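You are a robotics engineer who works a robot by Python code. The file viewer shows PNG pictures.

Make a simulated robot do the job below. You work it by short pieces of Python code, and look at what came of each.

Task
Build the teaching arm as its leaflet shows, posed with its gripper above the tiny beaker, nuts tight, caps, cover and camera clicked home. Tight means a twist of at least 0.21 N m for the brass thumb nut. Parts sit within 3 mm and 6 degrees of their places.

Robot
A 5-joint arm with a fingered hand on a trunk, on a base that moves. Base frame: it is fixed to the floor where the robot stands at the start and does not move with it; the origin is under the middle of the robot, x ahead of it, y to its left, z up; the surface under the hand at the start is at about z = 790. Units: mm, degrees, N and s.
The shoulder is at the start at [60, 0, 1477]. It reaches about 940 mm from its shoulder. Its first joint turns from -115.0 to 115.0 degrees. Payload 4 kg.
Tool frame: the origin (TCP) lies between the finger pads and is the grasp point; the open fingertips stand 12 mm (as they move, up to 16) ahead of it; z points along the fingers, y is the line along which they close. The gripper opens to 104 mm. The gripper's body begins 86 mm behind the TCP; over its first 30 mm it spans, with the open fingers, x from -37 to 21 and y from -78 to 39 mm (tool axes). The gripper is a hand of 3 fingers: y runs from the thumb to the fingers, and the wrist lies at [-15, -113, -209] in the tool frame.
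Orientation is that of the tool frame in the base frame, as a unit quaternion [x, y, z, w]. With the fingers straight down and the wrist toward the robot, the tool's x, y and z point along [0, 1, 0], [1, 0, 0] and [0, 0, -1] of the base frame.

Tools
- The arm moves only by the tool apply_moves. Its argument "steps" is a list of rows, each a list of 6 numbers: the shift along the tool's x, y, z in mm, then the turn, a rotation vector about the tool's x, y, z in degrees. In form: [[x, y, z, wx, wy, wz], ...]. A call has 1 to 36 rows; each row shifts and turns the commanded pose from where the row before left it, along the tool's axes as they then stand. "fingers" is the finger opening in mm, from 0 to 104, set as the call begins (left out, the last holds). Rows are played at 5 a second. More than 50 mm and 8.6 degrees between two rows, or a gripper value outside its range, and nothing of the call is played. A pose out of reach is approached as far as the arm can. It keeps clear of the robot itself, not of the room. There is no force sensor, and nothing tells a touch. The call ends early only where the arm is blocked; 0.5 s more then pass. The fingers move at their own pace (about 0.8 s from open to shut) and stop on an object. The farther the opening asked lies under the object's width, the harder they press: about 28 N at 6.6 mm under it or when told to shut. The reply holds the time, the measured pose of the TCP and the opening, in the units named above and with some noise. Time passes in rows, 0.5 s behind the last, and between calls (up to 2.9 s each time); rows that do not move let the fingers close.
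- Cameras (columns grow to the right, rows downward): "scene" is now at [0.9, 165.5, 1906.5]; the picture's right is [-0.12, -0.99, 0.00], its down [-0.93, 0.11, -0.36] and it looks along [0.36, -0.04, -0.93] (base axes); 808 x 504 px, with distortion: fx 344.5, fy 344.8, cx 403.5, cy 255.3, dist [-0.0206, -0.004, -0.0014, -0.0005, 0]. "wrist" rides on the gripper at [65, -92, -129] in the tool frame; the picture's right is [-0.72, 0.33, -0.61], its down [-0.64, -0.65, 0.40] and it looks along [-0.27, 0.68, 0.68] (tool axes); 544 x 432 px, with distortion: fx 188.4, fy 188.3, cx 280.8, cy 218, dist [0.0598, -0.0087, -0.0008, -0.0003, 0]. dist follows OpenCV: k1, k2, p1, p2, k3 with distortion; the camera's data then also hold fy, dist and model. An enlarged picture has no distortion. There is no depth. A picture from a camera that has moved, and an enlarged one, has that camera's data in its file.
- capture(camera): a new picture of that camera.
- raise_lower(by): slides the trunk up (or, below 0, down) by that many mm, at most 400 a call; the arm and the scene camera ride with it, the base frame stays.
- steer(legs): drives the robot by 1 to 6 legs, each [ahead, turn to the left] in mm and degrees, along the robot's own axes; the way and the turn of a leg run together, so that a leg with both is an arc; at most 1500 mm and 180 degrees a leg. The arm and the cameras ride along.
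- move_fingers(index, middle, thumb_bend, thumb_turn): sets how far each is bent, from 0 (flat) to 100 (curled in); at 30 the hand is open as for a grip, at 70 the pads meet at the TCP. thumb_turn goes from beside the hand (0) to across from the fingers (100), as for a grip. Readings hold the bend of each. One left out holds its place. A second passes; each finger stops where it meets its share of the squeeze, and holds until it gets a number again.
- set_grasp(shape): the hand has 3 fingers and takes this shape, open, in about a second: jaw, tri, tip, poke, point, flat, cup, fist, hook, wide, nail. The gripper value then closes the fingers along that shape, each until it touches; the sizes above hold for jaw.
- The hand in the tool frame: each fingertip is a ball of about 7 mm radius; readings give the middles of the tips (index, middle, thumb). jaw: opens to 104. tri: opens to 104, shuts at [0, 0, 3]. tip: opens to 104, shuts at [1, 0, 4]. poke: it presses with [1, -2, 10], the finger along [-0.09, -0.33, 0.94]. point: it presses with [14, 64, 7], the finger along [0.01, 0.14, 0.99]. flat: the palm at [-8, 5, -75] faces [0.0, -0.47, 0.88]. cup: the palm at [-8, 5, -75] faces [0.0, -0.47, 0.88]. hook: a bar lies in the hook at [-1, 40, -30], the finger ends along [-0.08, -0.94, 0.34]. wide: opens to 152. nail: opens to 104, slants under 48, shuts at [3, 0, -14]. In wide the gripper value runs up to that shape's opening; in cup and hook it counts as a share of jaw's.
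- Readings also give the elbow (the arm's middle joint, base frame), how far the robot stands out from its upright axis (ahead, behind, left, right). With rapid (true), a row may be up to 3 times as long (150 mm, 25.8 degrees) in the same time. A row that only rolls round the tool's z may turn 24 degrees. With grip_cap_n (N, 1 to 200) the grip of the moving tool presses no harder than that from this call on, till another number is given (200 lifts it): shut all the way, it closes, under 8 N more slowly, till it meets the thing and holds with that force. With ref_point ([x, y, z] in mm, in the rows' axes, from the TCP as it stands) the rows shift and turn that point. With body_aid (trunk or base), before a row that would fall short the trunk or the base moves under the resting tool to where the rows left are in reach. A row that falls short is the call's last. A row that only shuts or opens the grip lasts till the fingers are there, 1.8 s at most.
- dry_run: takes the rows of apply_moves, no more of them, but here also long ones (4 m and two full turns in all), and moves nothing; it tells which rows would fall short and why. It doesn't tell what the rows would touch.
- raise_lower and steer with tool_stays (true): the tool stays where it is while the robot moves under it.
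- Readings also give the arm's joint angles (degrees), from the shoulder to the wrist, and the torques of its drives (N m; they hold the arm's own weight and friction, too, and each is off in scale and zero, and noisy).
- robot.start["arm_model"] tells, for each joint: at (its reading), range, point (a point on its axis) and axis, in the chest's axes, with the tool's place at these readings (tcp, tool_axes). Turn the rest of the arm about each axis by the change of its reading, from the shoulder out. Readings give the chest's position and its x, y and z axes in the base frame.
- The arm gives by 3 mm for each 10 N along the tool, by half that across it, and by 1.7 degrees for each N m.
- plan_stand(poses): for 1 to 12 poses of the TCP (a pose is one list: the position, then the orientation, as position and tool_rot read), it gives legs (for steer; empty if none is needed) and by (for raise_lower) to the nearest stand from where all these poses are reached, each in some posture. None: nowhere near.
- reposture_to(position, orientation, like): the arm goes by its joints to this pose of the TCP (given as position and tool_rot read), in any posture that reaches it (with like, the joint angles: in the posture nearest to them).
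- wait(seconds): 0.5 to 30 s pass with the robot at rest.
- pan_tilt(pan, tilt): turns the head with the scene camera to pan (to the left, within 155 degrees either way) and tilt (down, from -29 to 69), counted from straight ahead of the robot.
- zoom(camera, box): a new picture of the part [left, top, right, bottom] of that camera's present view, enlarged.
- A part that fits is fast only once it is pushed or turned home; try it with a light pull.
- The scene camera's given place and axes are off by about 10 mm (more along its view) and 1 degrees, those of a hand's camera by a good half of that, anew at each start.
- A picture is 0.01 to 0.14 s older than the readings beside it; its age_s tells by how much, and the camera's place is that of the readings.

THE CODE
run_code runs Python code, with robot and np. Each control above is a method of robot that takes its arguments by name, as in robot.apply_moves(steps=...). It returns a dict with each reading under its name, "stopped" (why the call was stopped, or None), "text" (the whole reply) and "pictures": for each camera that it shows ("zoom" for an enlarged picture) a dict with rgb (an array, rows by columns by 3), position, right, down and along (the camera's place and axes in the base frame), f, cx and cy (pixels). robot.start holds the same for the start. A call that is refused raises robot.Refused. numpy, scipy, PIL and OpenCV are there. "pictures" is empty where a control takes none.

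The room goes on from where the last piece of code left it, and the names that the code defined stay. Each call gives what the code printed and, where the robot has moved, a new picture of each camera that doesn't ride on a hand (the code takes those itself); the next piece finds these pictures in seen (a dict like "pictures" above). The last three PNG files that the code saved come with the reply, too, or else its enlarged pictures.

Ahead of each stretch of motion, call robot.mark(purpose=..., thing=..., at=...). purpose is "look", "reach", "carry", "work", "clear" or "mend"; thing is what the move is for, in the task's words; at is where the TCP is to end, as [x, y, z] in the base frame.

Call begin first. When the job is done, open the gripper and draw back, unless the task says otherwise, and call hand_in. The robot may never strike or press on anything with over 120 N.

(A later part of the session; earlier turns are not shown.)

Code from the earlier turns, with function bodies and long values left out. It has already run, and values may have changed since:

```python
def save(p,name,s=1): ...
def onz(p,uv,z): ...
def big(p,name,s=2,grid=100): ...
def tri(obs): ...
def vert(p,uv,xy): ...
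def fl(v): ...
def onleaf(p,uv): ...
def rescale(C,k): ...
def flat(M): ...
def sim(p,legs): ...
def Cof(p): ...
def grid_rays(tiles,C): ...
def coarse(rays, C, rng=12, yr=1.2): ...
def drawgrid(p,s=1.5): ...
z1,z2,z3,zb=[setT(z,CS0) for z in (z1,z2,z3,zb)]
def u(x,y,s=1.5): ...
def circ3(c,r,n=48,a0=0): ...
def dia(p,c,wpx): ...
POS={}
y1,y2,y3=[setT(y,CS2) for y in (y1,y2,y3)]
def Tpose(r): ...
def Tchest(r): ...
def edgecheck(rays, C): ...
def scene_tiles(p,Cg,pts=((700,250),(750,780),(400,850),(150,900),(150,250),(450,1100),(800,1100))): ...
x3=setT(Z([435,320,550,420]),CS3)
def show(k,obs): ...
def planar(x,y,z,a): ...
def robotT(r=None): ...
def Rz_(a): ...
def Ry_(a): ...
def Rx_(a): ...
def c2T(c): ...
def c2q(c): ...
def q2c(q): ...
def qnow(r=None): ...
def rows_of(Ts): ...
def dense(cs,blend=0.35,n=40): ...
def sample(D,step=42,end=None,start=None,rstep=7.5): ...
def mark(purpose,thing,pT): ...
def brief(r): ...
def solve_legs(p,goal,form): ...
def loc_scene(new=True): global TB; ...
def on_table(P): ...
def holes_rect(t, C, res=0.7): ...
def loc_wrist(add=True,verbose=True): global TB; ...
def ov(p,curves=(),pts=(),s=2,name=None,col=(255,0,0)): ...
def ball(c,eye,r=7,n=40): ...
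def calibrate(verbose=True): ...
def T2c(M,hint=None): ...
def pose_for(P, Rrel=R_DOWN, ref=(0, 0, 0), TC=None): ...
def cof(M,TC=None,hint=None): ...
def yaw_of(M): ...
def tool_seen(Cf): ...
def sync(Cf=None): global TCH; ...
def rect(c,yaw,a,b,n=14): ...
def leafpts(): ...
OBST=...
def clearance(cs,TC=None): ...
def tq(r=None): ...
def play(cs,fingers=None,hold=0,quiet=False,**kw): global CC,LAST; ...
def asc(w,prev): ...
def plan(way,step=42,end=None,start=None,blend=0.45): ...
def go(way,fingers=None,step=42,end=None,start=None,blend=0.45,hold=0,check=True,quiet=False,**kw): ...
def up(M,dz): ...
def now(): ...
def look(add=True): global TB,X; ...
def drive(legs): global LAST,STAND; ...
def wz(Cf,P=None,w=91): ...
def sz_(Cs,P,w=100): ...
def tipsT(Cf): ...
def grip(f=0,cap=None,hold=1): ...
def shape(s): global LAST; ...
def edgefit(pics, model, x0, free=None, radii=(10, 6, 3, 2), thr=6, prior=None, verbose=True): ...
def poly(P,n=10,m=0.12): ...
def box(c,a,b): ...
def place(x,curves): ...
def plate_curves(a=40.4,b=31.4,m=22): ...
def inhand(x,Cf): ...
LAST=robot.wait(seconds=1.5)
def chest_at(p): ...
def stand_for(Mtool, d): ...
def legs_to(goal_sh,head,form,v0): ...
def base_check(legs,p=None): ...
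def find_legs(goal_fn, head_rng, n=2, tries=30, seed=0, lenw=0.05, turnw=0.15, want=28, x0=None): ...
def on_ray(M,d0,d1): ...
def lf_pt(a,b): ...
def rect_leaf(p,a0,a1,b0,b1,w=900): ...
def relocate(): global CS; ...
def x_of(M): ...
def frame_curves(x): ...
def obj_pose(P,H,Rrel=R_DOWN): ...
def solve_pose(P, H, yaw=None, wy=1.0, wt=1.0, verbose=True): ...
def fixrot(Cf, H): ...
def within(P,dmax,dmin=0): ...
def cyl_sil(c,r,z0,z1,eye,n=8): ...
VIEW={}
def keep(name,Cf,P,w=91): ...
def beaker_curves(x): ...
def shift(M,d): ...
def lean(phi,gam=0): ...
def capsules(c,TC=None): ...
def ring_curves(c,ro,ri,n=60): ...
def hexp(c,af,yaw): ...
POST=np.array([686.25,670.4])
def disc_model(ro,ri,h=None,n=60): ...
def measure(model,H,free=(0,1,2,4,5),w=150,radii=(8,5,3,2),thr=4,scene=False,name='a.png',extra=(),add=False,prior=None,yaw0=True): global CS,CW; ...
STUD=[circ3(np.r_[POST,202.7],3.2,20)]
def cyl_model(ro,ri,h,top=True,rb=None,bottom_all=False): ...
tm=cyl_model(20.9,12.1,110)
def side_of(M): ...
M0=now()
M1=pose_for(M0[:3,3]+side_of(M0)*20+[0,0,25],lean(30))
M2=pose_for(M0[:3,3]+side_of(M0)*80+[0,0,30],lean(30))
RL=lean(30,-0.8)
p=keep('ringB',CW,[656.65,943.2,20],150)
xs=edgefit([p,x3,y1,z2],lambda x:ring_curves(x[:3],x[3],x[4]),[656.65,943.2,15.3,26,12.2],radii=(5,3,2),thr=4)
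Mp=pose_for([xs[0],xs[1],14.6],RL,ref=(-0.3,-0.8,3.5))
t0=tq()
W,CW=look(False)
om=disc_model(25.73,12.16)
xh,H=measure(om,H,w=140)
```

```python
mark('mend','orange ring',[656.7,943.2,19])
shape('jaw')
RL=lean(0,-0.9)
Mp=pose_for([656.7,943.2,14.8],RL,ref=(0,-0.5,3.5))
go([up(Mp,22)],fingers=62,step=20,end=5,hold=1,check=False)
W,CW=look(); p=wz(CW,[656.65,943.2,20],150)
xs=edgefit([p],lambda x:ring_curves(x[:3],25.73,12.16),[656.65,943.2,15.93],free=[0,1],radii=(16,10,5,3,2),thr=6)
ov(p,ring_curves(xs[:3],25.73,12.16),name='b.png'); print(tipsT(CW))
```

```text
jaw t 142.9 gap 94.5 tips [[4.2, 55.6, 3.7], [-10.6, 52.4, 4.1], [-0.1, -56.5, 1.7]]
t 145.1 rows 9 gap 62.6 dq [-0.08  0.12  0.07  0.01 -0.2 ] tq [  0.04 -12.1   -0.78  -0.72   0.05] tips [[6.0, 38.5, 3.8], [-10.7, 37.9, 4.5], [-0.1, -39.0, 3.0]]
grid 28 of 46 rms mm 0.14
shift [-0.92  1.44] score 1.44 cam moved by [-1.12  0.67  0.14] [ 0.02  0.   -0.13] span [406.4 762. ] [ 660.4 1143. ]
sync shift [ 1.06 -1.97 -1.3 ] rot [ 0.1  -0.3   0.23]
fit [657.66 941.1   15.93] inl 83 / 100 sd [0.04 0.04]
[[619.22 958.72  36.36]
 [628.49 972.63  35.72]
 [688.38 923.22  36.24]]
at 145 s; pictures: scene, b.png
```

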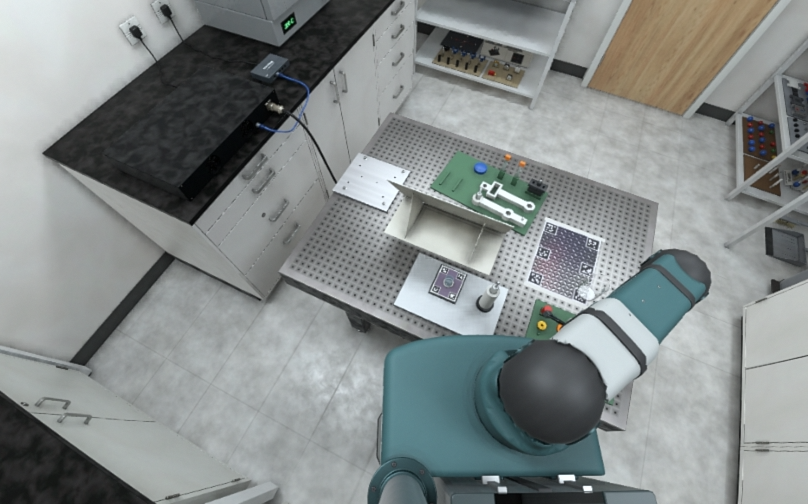

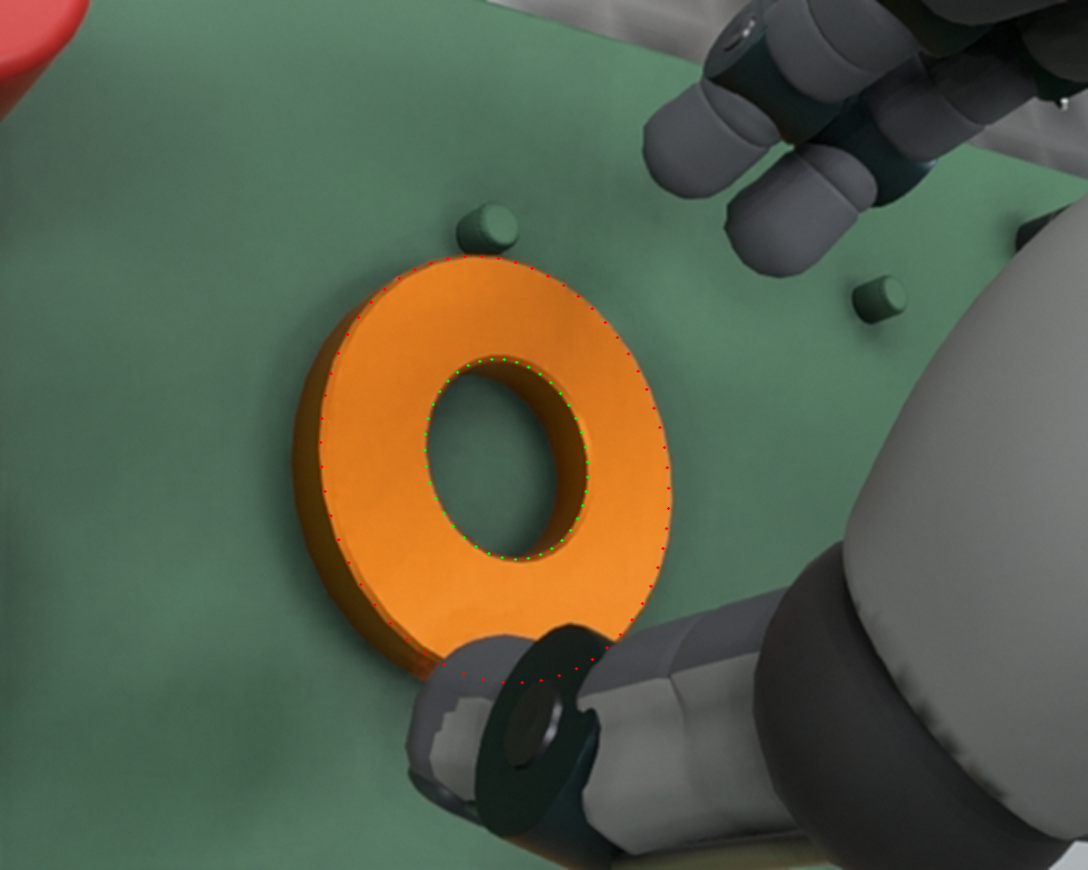

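```python
Mp=pose_for([xs[0],xs[1],14.6],RL,ref=(2,-0.5,3.6))
t0=tq(); go([Mp],step=10,start=8,end=2.5,check=False,fingers=58); print(tq()-t0)
W,CW=loc_wrist(False); print(tipsT(CW))
grip(0,5,hold=4)
W,CW=look(False); print(tipsT(CW)); H=inhand(np.r_[xs[:3],0,0,0],CW)
p=wz(CW,None,140); ov(p,ring_curves(xs[:3],25.73,12.16)+[ball(c,CW[:3,3]) for c in tipsT(CW)],name='a.png')
```

```text
t 146.0 rows 4 gap 56.6 dq [-0.03 -0.24  0.24  0.21 -0.3 ] tq [ 0.56 -9.1   0.23  0.14 -0.06] tips [[6.3, 36.3, 4.4], [-11.0, 35.7, 3.1], [0.1, -36.3, 2.6]]
[ 0.52  3.    1.01  0.86 -0.11]
grid 18 of 29 rms mm 0.19
shift [-0.42 -0.84] score 1.30 cam moved by [ 0.43 -1.47  0.31] [ 0.04 -0.04  0.04] span [431.8 762. ] [ 660.4 1117.6]
[[623.77 957.59  16.33]
 [633.41 971.96  17.72]
 [688.74 924.57  17.41]]
t 147.3 rows 4 gap 44.7 dq [-0.03 -0.34  0.34  0.31 -0.2 ] tq [ 0.03 -9.1   0.36  0.25 -0.08] tips [[5.6, 27.9, 3.8], [-9.9, 21.3, 4.0], [0.1, -36.3, 2.6]]
grid 18 of 31 rms mm 0.13
shift [-0.29 -1.19] score 1.16 cam moved by [ 0.49 -1.51  0.2 ] [ 0.03 -0.01  0.02] span [431.8 762. ] [ 660.4 1117.6]
sync shift [ 0.13 -0.87  0.83] rot [ 0.07 -0.41  0.2 ]
[[631.28 953.78  16.8 ]
 [645.07 963.46  16.61]
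 [688.72 924.56  17.37]]
at 147 s; pictures: scene, a.png
```

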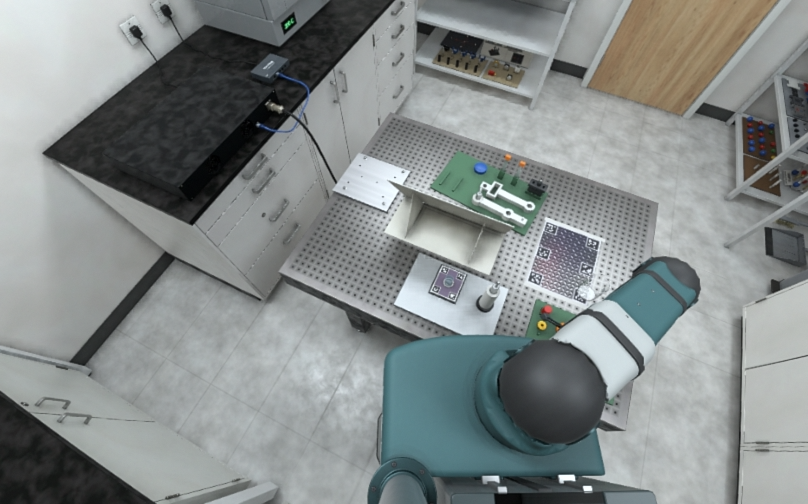

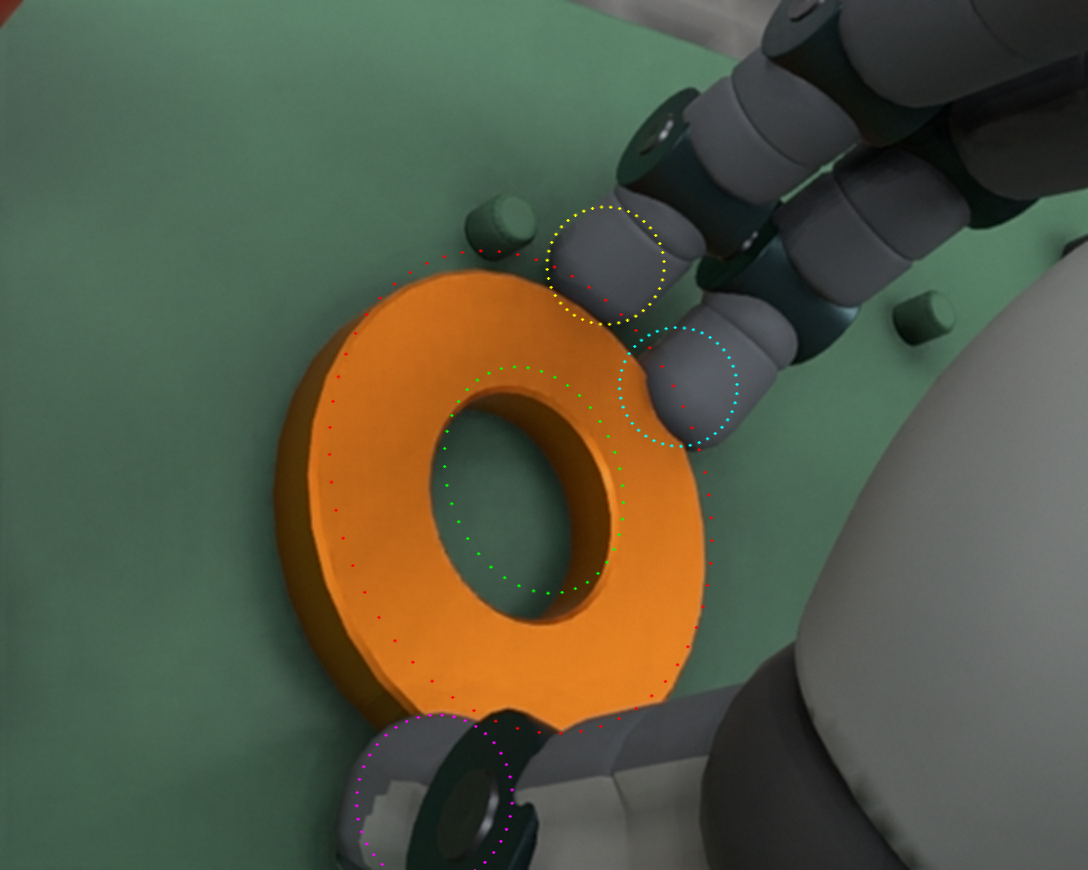

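```python
xs=edgefit([p],lambda x:ring_curves(x[:3],25.73,12.16),[xs[0]+3.3,xs[1]-1,15.93],free=[0,1],radii=(12,8,5,3,2),thr=6)
H=inhand(np.r_[xs[:3],0,0,0],CW); print(H[:3,3])
mark('carry','orange ring',[686.2,670.4,150])
go([up(now(),20)],step=8,start=2.5,end=8,check=False)
xh,H=measure(om,H,w=140,radii=(12,8,5,3,2)); print(H[:3,3])
```

```text
fit [660.62 938.8   15.93] inl 70 / 100 sd [0.03 0.03]
[ 2.85 -4.94  4.34]
t 148.5 rows 4 gap 42.1 dq [-0.03 -0.04  0.11  0.03 -0.2 ] tq [ -0.2  -11.99  -0.51  -0.68   0.1 ] tips [[6.4, 26.4, 2.3], [-9.9, 21.3, 4.0], [-0.2, -34.4, 3.1]]
grid 24 of 38 rms mm 0.14
shift [-0.05  2.09] score 1.42 cam moved by [-0.82  1.22  0.2 ] [ 0.02 -0.03 -0.07] span [406.4 762. ] [ 660.4 1143. ]
sync shift [ 0.28 -1.11 -0.1 ] rot [ 0.16 -0.29  0.25]
fit [659.93 937.99  36.52   0.06   0.5    0.7 ] inl 76 / 100 sd [0.1  0.2  0.25 0.24 0.2 ]
[ 3.76 -5.01  2.8 ]
at 149 s; pictures: scene, a.png
```

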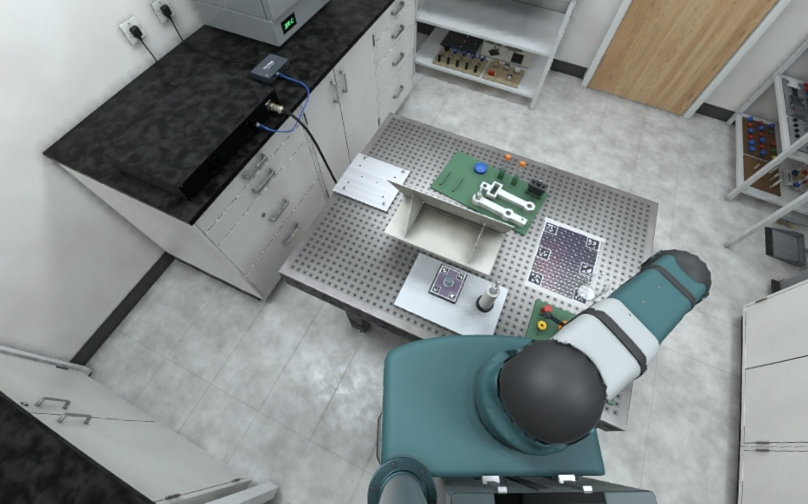

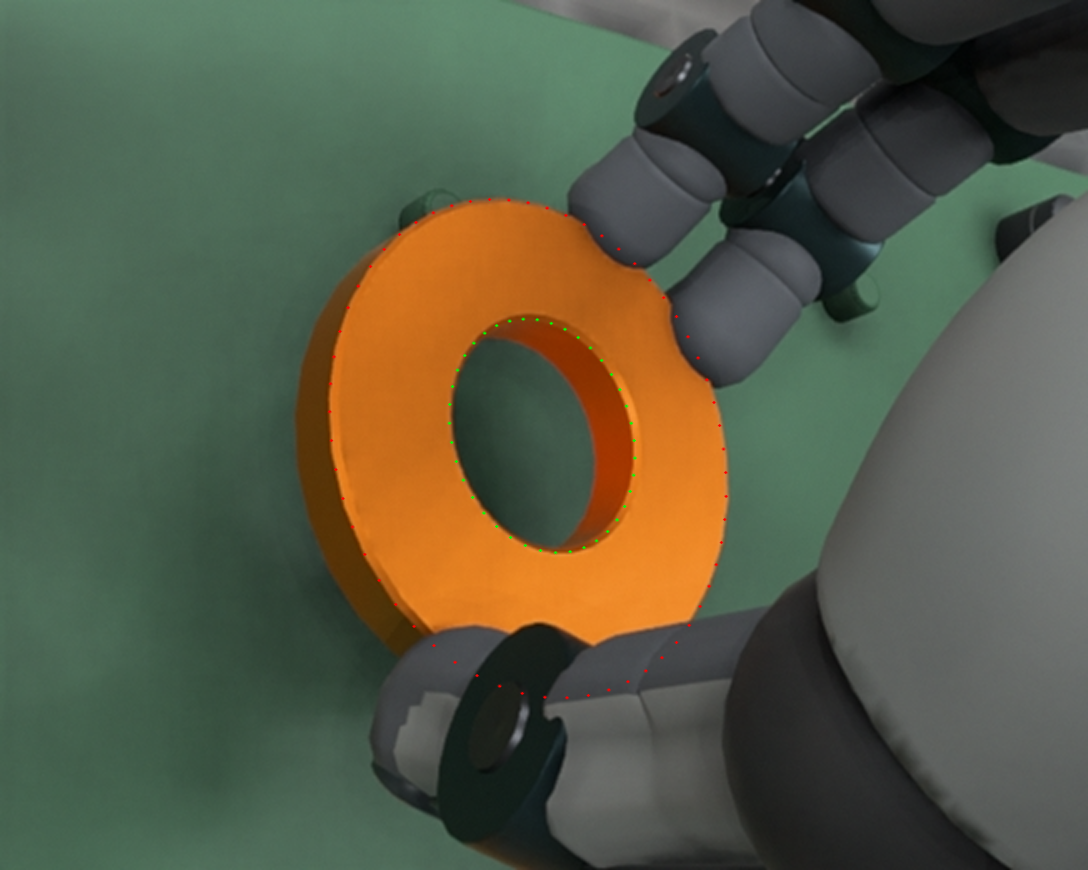

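```python
Mq=pose_for(np.r_[POST,203+8+8],RL,ref=H[:3,3])
go([up(now(),110),up(now(),205),up(Mq,22),Mq],start=10,end=5,hold=1,step=38)
xh,H=measure(om,H,w=140,scene=True,extra=STUD,add=True); print(H[:3,3])
d=np.r_[POST,182]-xh[:3]
go([shift(now(),[d[0],d[1],-10]),shift(now(),d)],step=14,start=6,end=4,check=False,hold=1)
xh,H=measure(om,H,w=140,scene=True,extra=STUD); print(tq())
```

```text
clear {'leaflet': (109, 'palm'), 'post': (68, 'palm'), 'bigbeaker': (93, 'palm')}
t 151.9 rows 16 gap 0.0 dq [-0.13  0.27 -0.04  0.07  0.1 ] tq [ -0.75 -10.98   1.05  -0.67   0.17] tips [[6.7, 3.4, 4.2], [-11.0, 1.0, 2.6], [0.9, -5.8, 2.0]]
grid 141 of 269 rms mm 0.28
shift [-1.15  1.29] score 1.18 cam moved by [-0.31 -0.44  0.47] [ 0.1   0.06 -0.01] span [  0. 254.] [ 838.2 1143. ]
sync shift [ 2.4  -1.99 -2.71] rot [ 0.15 -0.29  0.17]
grid 693 of 1297 rms mm 0.21
shift [-0.55  0.39] score 1.15 {'near': (50, 0), 'far': (15, 0), 'right': (25, 0), 'left': (31, 0)}
fit [691.27 667.84 222.18  36.77  -0.34  -0.98] inl 63 / 200 sd [0.12 0.07 0.18 0.2  0.23]
[ 5.63 -7.89 -2.84]
t 153.2 rows 6 gap 0.0 dq [-0.3  -0.36  0.29  0.26  0.13] tq [-2.34 -8.81  0.37  0.37  0.14] tips [[6.7, 3.4, 4.2], [-11.0, 1.0, 2.6], [-0.7, -5.3, 2.3]]
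grid 95 of 178 rms mm 0.28
shift [0.41 0.4 ] score 1.21 cam moved by [ 0.61 -0.02 -0.2 ] [-0.03  0.05 -0.06] span [203.2 304.8] [ 787.4 1066.8]
sync shift [ 0.23 -2.72  0.58] rot [ 0.06 -0.13  0.19]
grid 714 of 1328 rms mm 0.22
shift [-0.27  0.26] score 1.11 {'near': (51, 0), 'far': (15, 0), 'right': (25, 0), 'left': (31, 0)}
fit [684.82 672.1  186.    36.54   3.78  -1.69] inl 62 / 200 sd [0.1  0.06 0.15 0.26 0.24]
[-2.34 -8.81  0.37  0.37  0.14]
at 153 s; pictures: scene, a.png, b.png
```

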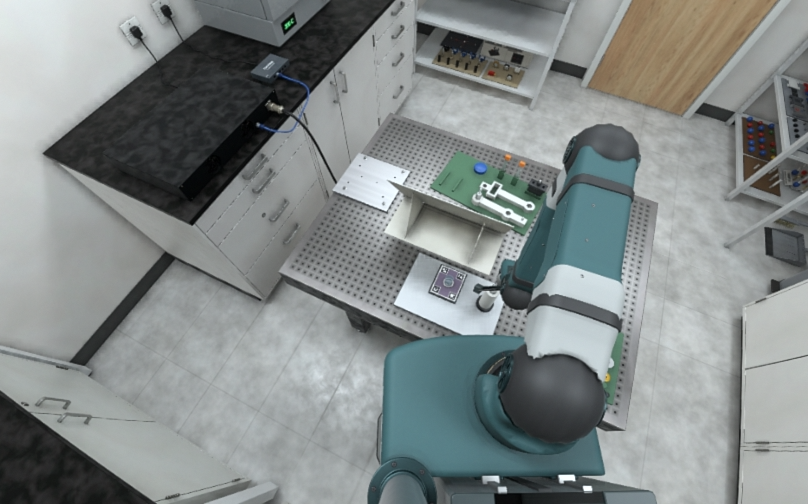

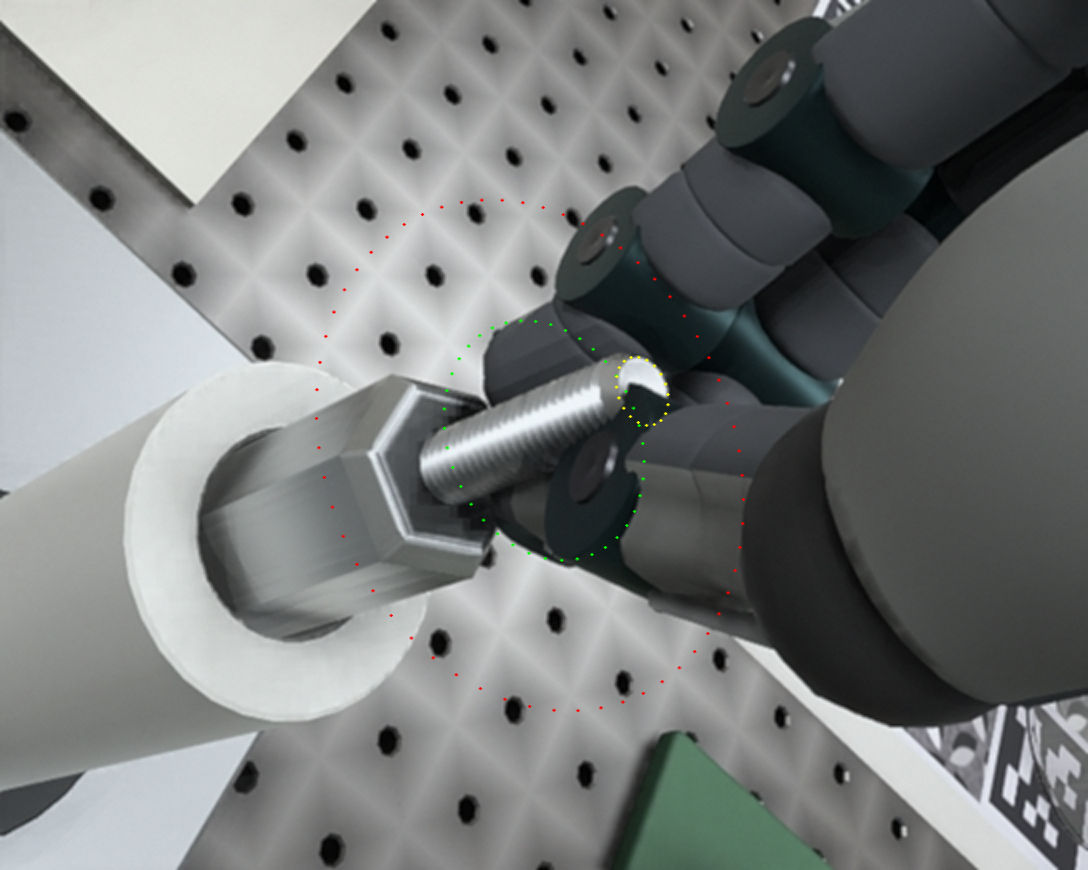

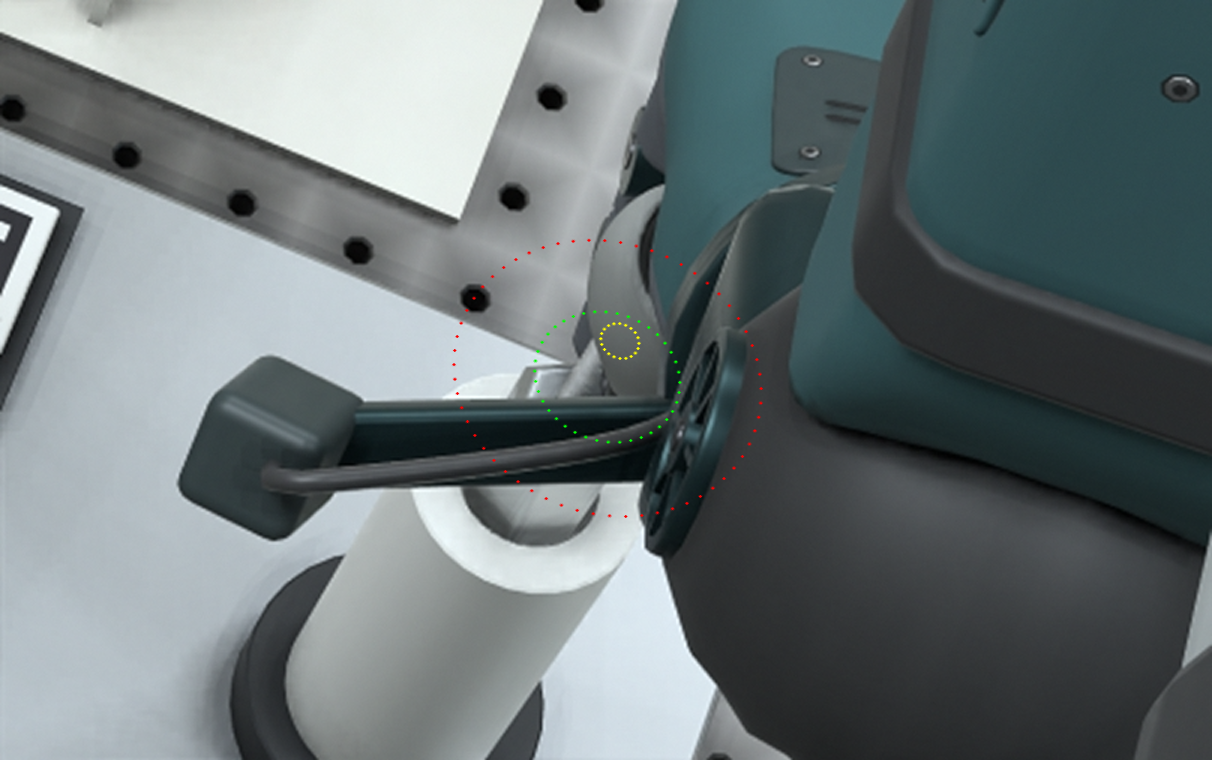

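```python
mark('mend','orange ring',[700,800,260])
Mh=pose_for([720,860,250],lean(0))
go([up(now(),70),Mh],start=8,check=False,fingers=60,hold=1)
W,CW=look(); save(W,'a.png',2)
```

```text
t 155.5 rows 9 gap 58.3 dq [-0.02  0.2  -0.22  0.22 -0.  ] tq [  0.04 -10.84   1.34  -0.63   0.07] tips [[5.5, 36.8, 4.3], [-10.8, 36.8, 3.8], [0.3, -38.1, 2.8]]
grid 268 of 347 rms mm 0.32
shift [ 0.03 -0.12] score 1.63 cam moved by [ 0.06  0.42 -1.02] [-0.05  0.08 -0.  ] span [ -0.  609.6] [ 838.2 1143. ]
sync shift [ 0.03 -1.25 -2.47] rot [-0.   -0.17  0.03]
at 155 s; pictures: scene, a.png
```

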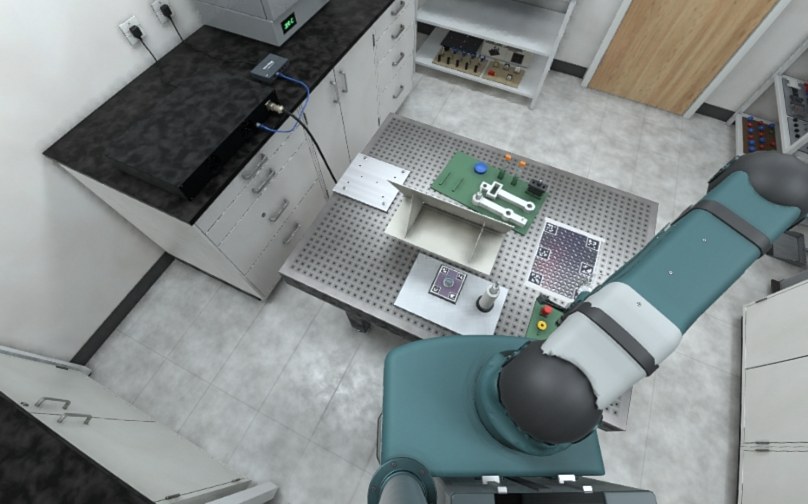

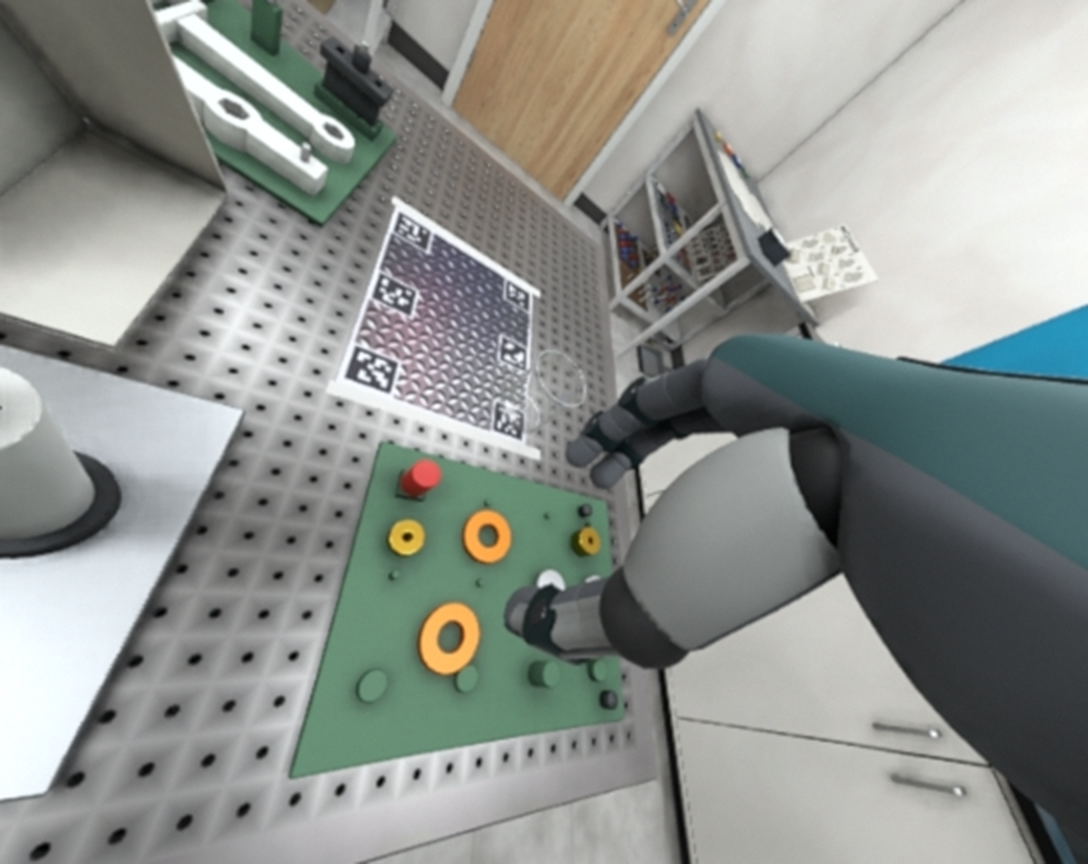

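```python
P0=onz(W,u(487,537,2),16); p=wz(CW,P0,110)
xs=edgefit([p],lambda x:ring_curves(x[:3],25.73,12.16),P0,free=[0,1],radii=(10,5,3,2),thr=6)
ov(p,ring_curves(xs[:3],25.73,12.16)+[circ3(POS[k],r,24) for k,r in (('nutB',15),('cam',13),('washB',18),('ringA',26),('weight',16),('capB',8))],name='b.png')
shape('nail')
RL=lean(8)
Mp=pose_for([xs[0],xs[1],16],RL,ref=(2,0,-13))
go([up(Mp,110),up(Mp,20)],fingers=58,end=5,hold=1)
W,CW=look(); p=wz(CW,None,150); print(tipsT(CW))
xs=edgefit([p],lambda x:ring_curves(x[:3],25.73,12.16),xs,free=[0,1],radii=(8,5,3,2),thr=6)
ov(p,ring_curves(xs[:3],25.73,12.16)+[ball(c,CW[:3,3]) for c in tipsT(CW)],name='a.png')
```

```text
fit [662.05 945.48  16.  ] inl 99 / 100 sd [0.05 0.05]
nail t 156.4 gap 91.7 tips [[0.5, 57.8, 2.5], [-10.0, -3.6, -41.7], [0.3, -59.0, 2.5]]
clear {'bigbeaker': (102, 'palm')}
t 158.5 rows 9 gap 57.6 dq [-0.11  0.18  0.1   0.05  0.06] tq [  0.61 -11.61  -0.47  -0.71  -0.01] tips [[0.3, 36.6, -7.3], [-8.5, -3.7, -46.4], [0.5, -37.3, -6.5]]
grid 34 of 48 rms mm 0.16
shift [-0.85  0.14] score 1.82 cam moved by [-0.84 -1.53 -0.15] [ 0.15 -0.01 -0.17] span [406.4 812.8] [ 685.8 1143. ]
sync shift [ 1.46 -3.67 -1.81] rot [-0.05 -0.32  0.03]
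[[637.62 969.46  30.48]
 [676.25 951.71  68.21]
 [690.6  917.94  30.06]]
fit [661.78 945.07  16.  ] inl 82 / 100 sd [0.03 0.04]
at 159 s; pictures: scene, b.png, a.png
```

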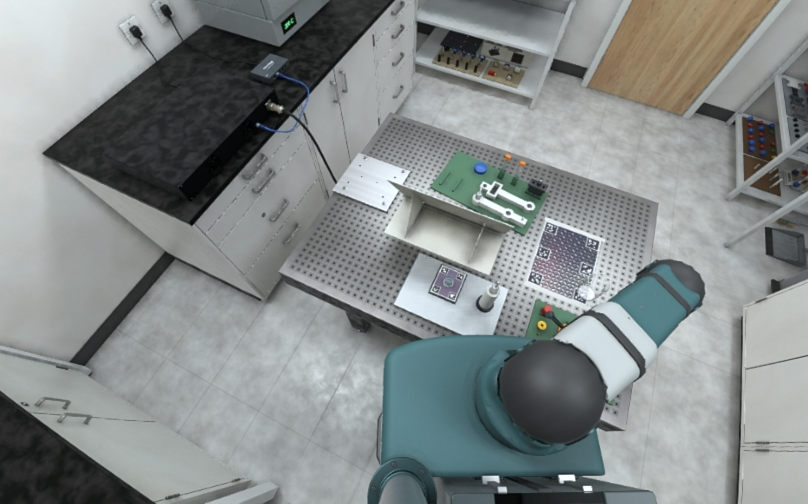

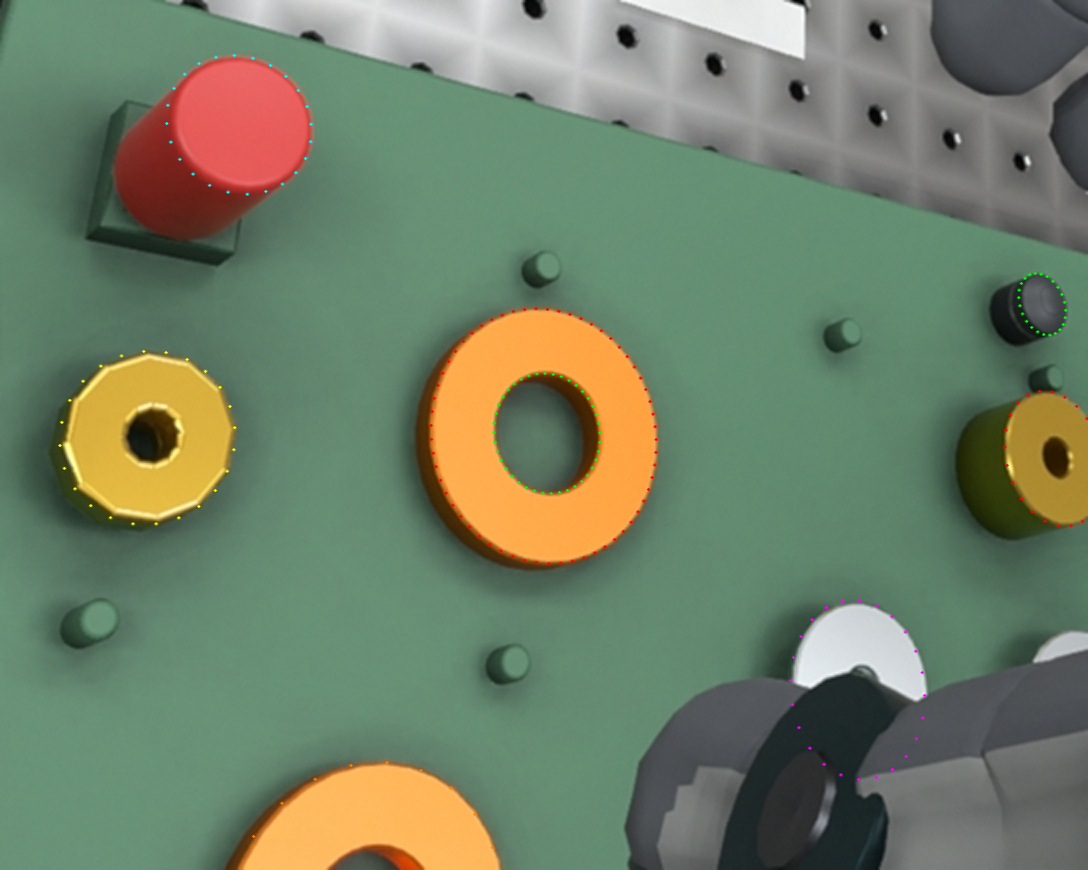

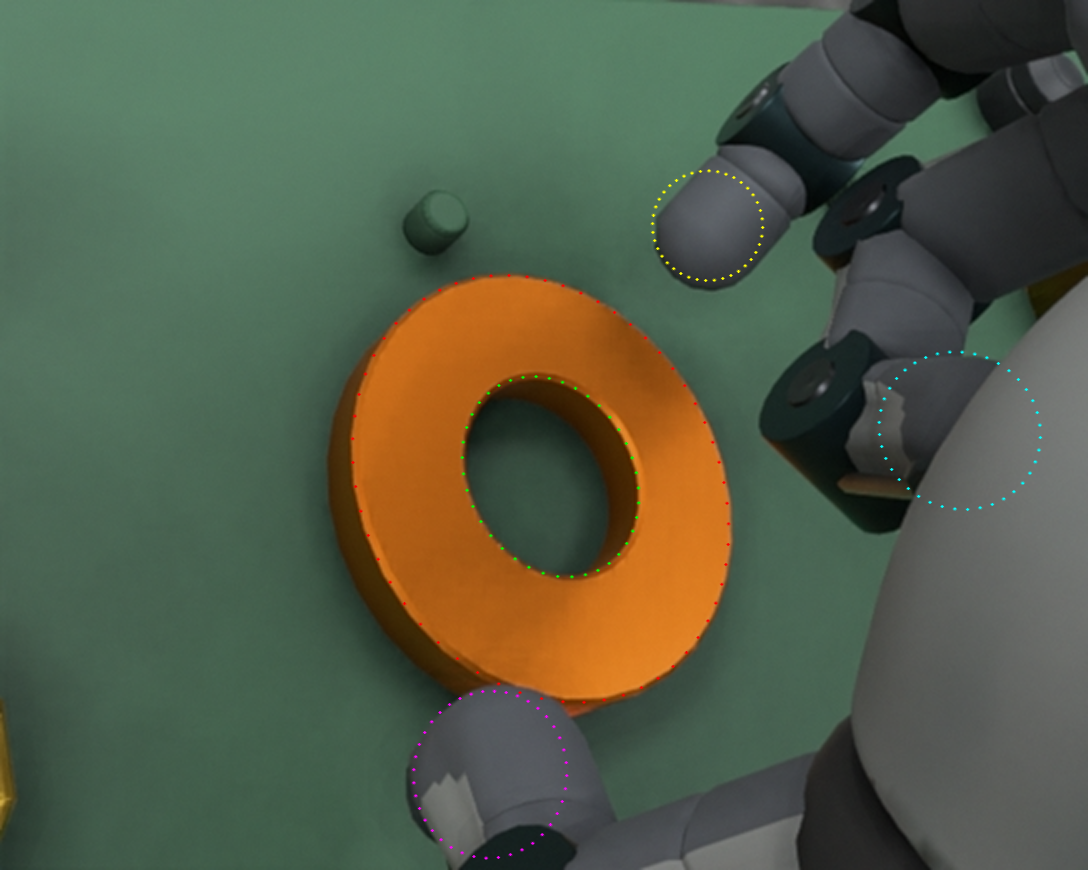

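```python
Mp=pose_for([xs[0],xs[1],26],RL,ref=(1.5,-0.3,-12))
go([Mp],fingers=51,step=5,end=3,hold=2,check=False)
W,CW=look(False); tp=np.array(LAST['fingertips']); mid=(tp[0]+tp[2])/2; print(tipsT(CW),mid)
p=wz(CW,None,150); xs=edgefit([p],lambda x:ring_curves(x[:3],25.73,12.16),xs,free=[0,1],radii=(5,3,2),thr=6)
Mp=pose_for([xs[0],xs[1],16.6],RL,ref=mid+[0.7,0,0])
t0=tq(); go([Mp],step=5,end=2.5,check=False); print(tq()-t0)
W,CW=loc_wrist(False); print(tipsT(CW)); p=wz(CW,None,150); ov(p,ring_curves(xs[:3],25.73,12.16)+[ball(c,CW[:3,3]) for c in tipsT(CW)],name='a.png')
```

```text
t 160.0 rows 5 gap 52.3 dq [ 0.07  0.11  0.09  0.04 -0.14] tq [ -0.3  -12.07  -0.49  -0.72   0.08] tips [[0.0, 30.8, -11.5], [-8.7, -4.2, -47.4], [-0.6, -32.0, -11.3]]
grid 31 of 39 rms mm 0.17
shift [-0.25 -1.48] score 1.85 cam moved by [-1.03 -1.01 -0.09] [-0.01 -0.1  -0.06] span [431.8 812.8] [ 635. 1143.]
sync shift [ 1.91 -2.1  -1.2 ] rot [-0.01 -0.36  0.08]
[[640.73 969.2   25.66]
 [675.16 954.72  60.22]
 [686.35 926.03  25.68]] [ -0.3  -0.6 -11.4]
fit [661.85 945.5   16.  ] inl 73 / 100 sd [0.03 0.04]
t 161.1 rows 3 gap 51.3 dq [-0.07  0.06  0.11  0.16  0.16] tq [ -0.58 -12.03  -0.93  -0.68   0.1 ] tips [[-0.8, 32.6, -12.0], [-8.7, -3.8, -46.9], [0.6, -33.4, -11.9]]
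[-0.28  0.04 -0.44  0.04  0.02]
grid 18 of 20 rms mm 0.11
shift [-0.78  0.22] score 1.80 cam moved by [-1.3   0.4  -0.22] [ 0.09 -0.16 -0.06] span [482.6 812.8] [ 635. 1143.]
[[637.86 968.93  17.07]
 [672.69 952.92  50.78]
 [684.47 922.18  17.55]]
at 161 s; pictures: scene, a.png
```

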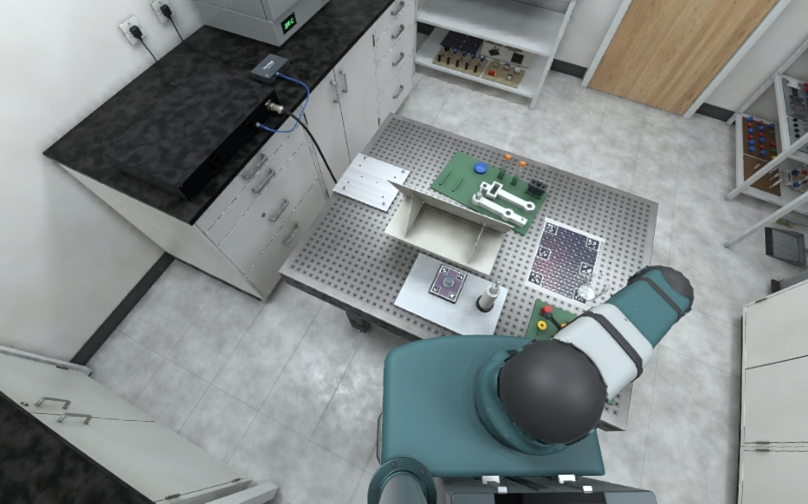

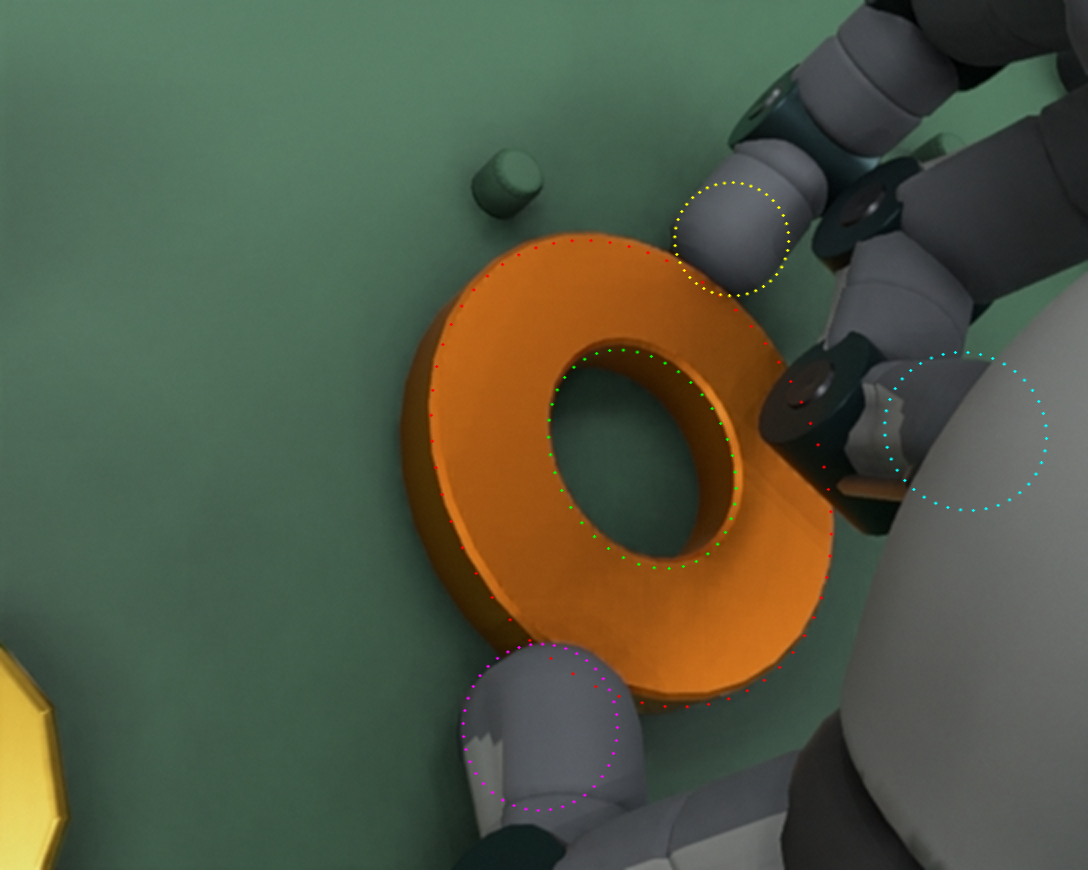

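```python
t0=tq(); go([up(now(),-3.8)],step=2,start=2,end=2,check=False,fingers=0,grip_cap_n=5.,hold=5); print(tq()-t0)
W,CW=look(False); print(tipsT(CW)); p=wz(CW,None,150); xs=edgefit([p],lambda x:ring_curves(x[:3],25.73,12.16),xs,free=[0,1],radii=(8,5,3,2),thr=6)
H=inhand(np.r_[xs[:3],0,0,0],CW); print(H[:3,3])
mark('carry','orange ring',[686.2,670.4,145])
go([up(now(),20)],step=8,start=2.5,end=8,check=False,hold=4)
xh,H=measure(om,H,w=140,radii=(12,8,5,3,2)); print(H[:3,3])
```

```text
t 162.7 rows 7 gap 49.5 dq [ 0.13 -0.22  0.33  0.13  0.16] tq [  1.35 -10.74  -0.07  -0.2   -0.17] tips [[1.3, 30.8, -13.1], [-9.5, -3.2, -56.0], [0.9, -31.4, -13.9]]
[ 1.93  1.29  0.86  0.48 -0.27]
grid 16 of 18 rms mm 0.10
shift [-1.14  0.02] score 1.74 cam moved by [-0.69 -1.01  0.56] [ 0.09 -0.1  -0.13] span [508.  812.8] [ 635. 1143.]
sync shift [ 1.09 -1.37  0.78] rot [-0.08 -0.36 -0.25]
[[638.02 967.14  16.42]
 [673.8  955.58  57.64]
 [683.12 924.31  17.5 ]]
fit [659.88 946.04  16.  ] inl 72 / 100 sd [0.03 0.04]
[  1.22   0.42 -12.52]
t 164.8 rows 8 gap 12.3 dq [ 0.03  0.15  0.11 -0.03  0.06] tq [ -0.06 -12.06  -0.48  -0.69   0.12] tips [[2.4, 9.8, -12.9], [-8.8, -3.8, -47.2], [2.4, -16.6, -15.2]]
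grid 44 of 53 rms mm 0.12
shift [-2.25  1.15] score 1.90 cam moved by [-1.39 -0.8   0.63] [ 0.1  -0.03 -0.12] span [406.4 812.8] [ 660.4 1143. ]
sync shift [ 1.92 -2.17 -1.35] rot [-0.03 -0.31 -0.15]
fit [659.23 948.37  33.27   0.1    2.12  -9.36] inl 17 / 100 sd [0.08 0.28 0.33 0.5  0.34]
[  0.1    3.36 -12.08]
at 165 s; pictures: scene, a.png
```

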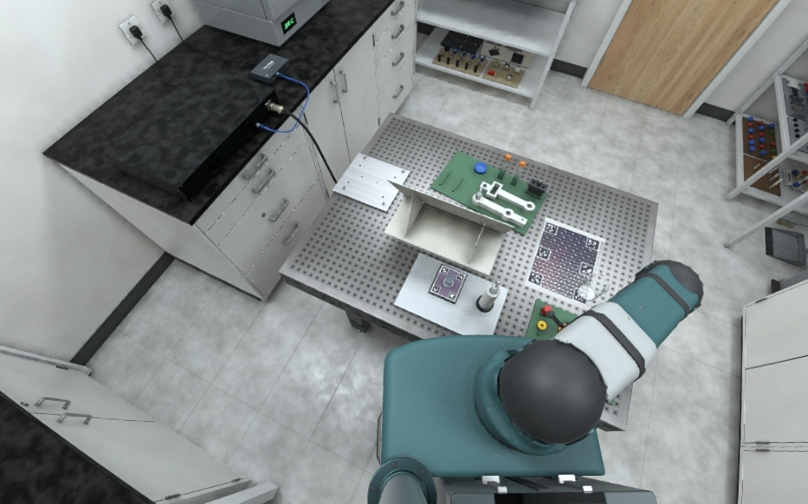

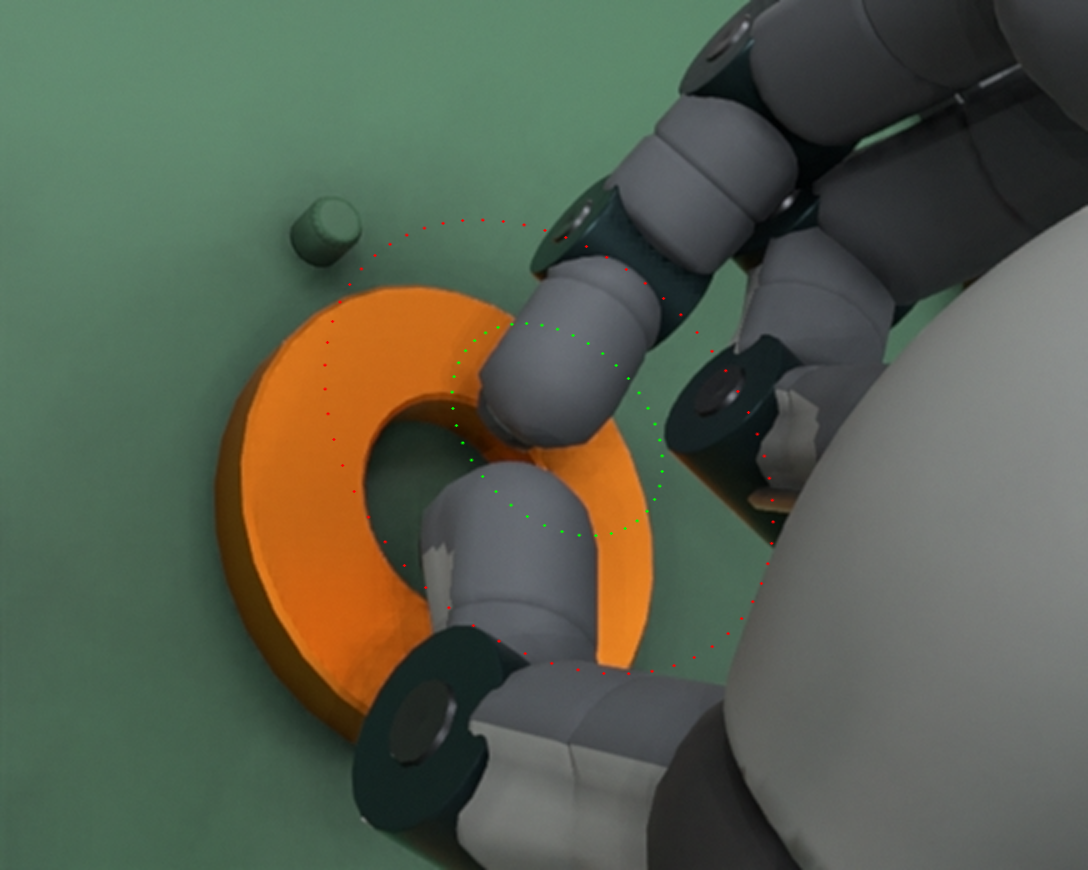

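```python
W,CW=loc_wrist(False)
p=wz(CW,[660,946,14],100); 
def ring_full(x,p):
    eye=np.array(p['position'])-x[:3]; a0=np.arctan2(eye[1],eye[0]); a=a0+np.linspace(-1.0,0.5,24); b=a0+np.pi+np.linspace(-0.6,0.6,14)
    return [circ3(x[:3],25.73,70),circ3(x[:3],12.16,40),np.c_[x[0]+25.9*np.cos(a),x[1]+25.9*np.sin(a),np.full(24,x[3])],np.c_[x[0]+12.05*np.cos(b),x[1]+12.05*np.sin(b),np.full(14,x[3])]]
xs=edgefit([p],lambda x:ring_curves(x[:3],25.73,12.16),[660,946,16],free=[0,1],radii=(12,8,5,3,2),thr=6)
xr=edgefit([p],ring_full,np.r_[xs,9],free=[0,1,3],radii=(6,4,3,2),thr=4); ov(p,ring_full(xr,p),name='a.png')
pb=VIEW['ringB'][0]; xr2=edgefit([pb,x3,y1],ring_full,[656.68,943.23,15.93,9],free=[3],radii=(4,3,2),thr=4)
def cylfit(x,p): return cyl_model(x[4],0,x[2]-x[3],top=False)(np.r_[x[:3],0,0,0],p)
for n,c,r,pics in (('tube',[780.66,1014.67,118],20.9,[VIEW['tube'][0],y1,z2]),('spacer',[621.05,1018.97,24.17],28.9,[x3,y1,z2]),('weight',[649.8,1074.7,28.2],15.9,[x3,y1,z2])):
    print(n); edgefit(pics,cylfit,np.r_[c,9,r],free=[3,4],radii=(4,3,2),thr=4)
CS=loc_scene()[1]; s=sz_(CS,[686.2,670.4,80],70)
xt=edgefit([s],lambda x:[circ3([686.25,670.4,x[0]],20.9,50),circ3([686.25,670.4,x[1]],28.73,50)],[139,29],radii=(5,3,2)); ov(s,[circ3([686.25,670.4,xt[0]],20.9,50),circ3([686.25,670.4,xt[1]],28.73,50)],s=1.5,name='b.png')
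```

```text
grid 44 of 53 rms mm 0.12
shift [-2.31  1.02] score 1.88 cam moved by [-1.39 -0.79  0.63] [ 0.09 -0.02 -0.12] span [406.4 812.8] [ 660.4 1143. ]
fit [661.47 946.06  16.  ] inl 40 / 100 sd [0.03 0.04]
fit [661.58 946.03  16.     9.45] inl 76 / 148 sd [0.03 0.03 0.08]
fit [656.68 943.23  15.93   9.07] inl 407 / 444 sd [0.06]
tube
fit [ 780.66 1014.67  118.      9.25   20.99] inl 203 / 234 sd [0.12 0.02]
spacer
fit [ 621.05 1018.97   24.17    7.74   28.19] inl 89 / 96 sd [0.31 0.14]
weight
fit [ 649.8 1074.7   28.2    8.8   15.8] inl 87 / 96 sd [0.26 0.11]
grid 1001 of 2006 rms mm 0.20
shift [-0.65  0.32] score 1.04 {'near': (64, 0), 'far': (15, 0), 'right': (25, 0), 'left': (15, 0)}
fit [138.58  30.82] inl 54 / 100 sd [0.12 0.17]
at 165 s; pictures: a.png, b.png
```

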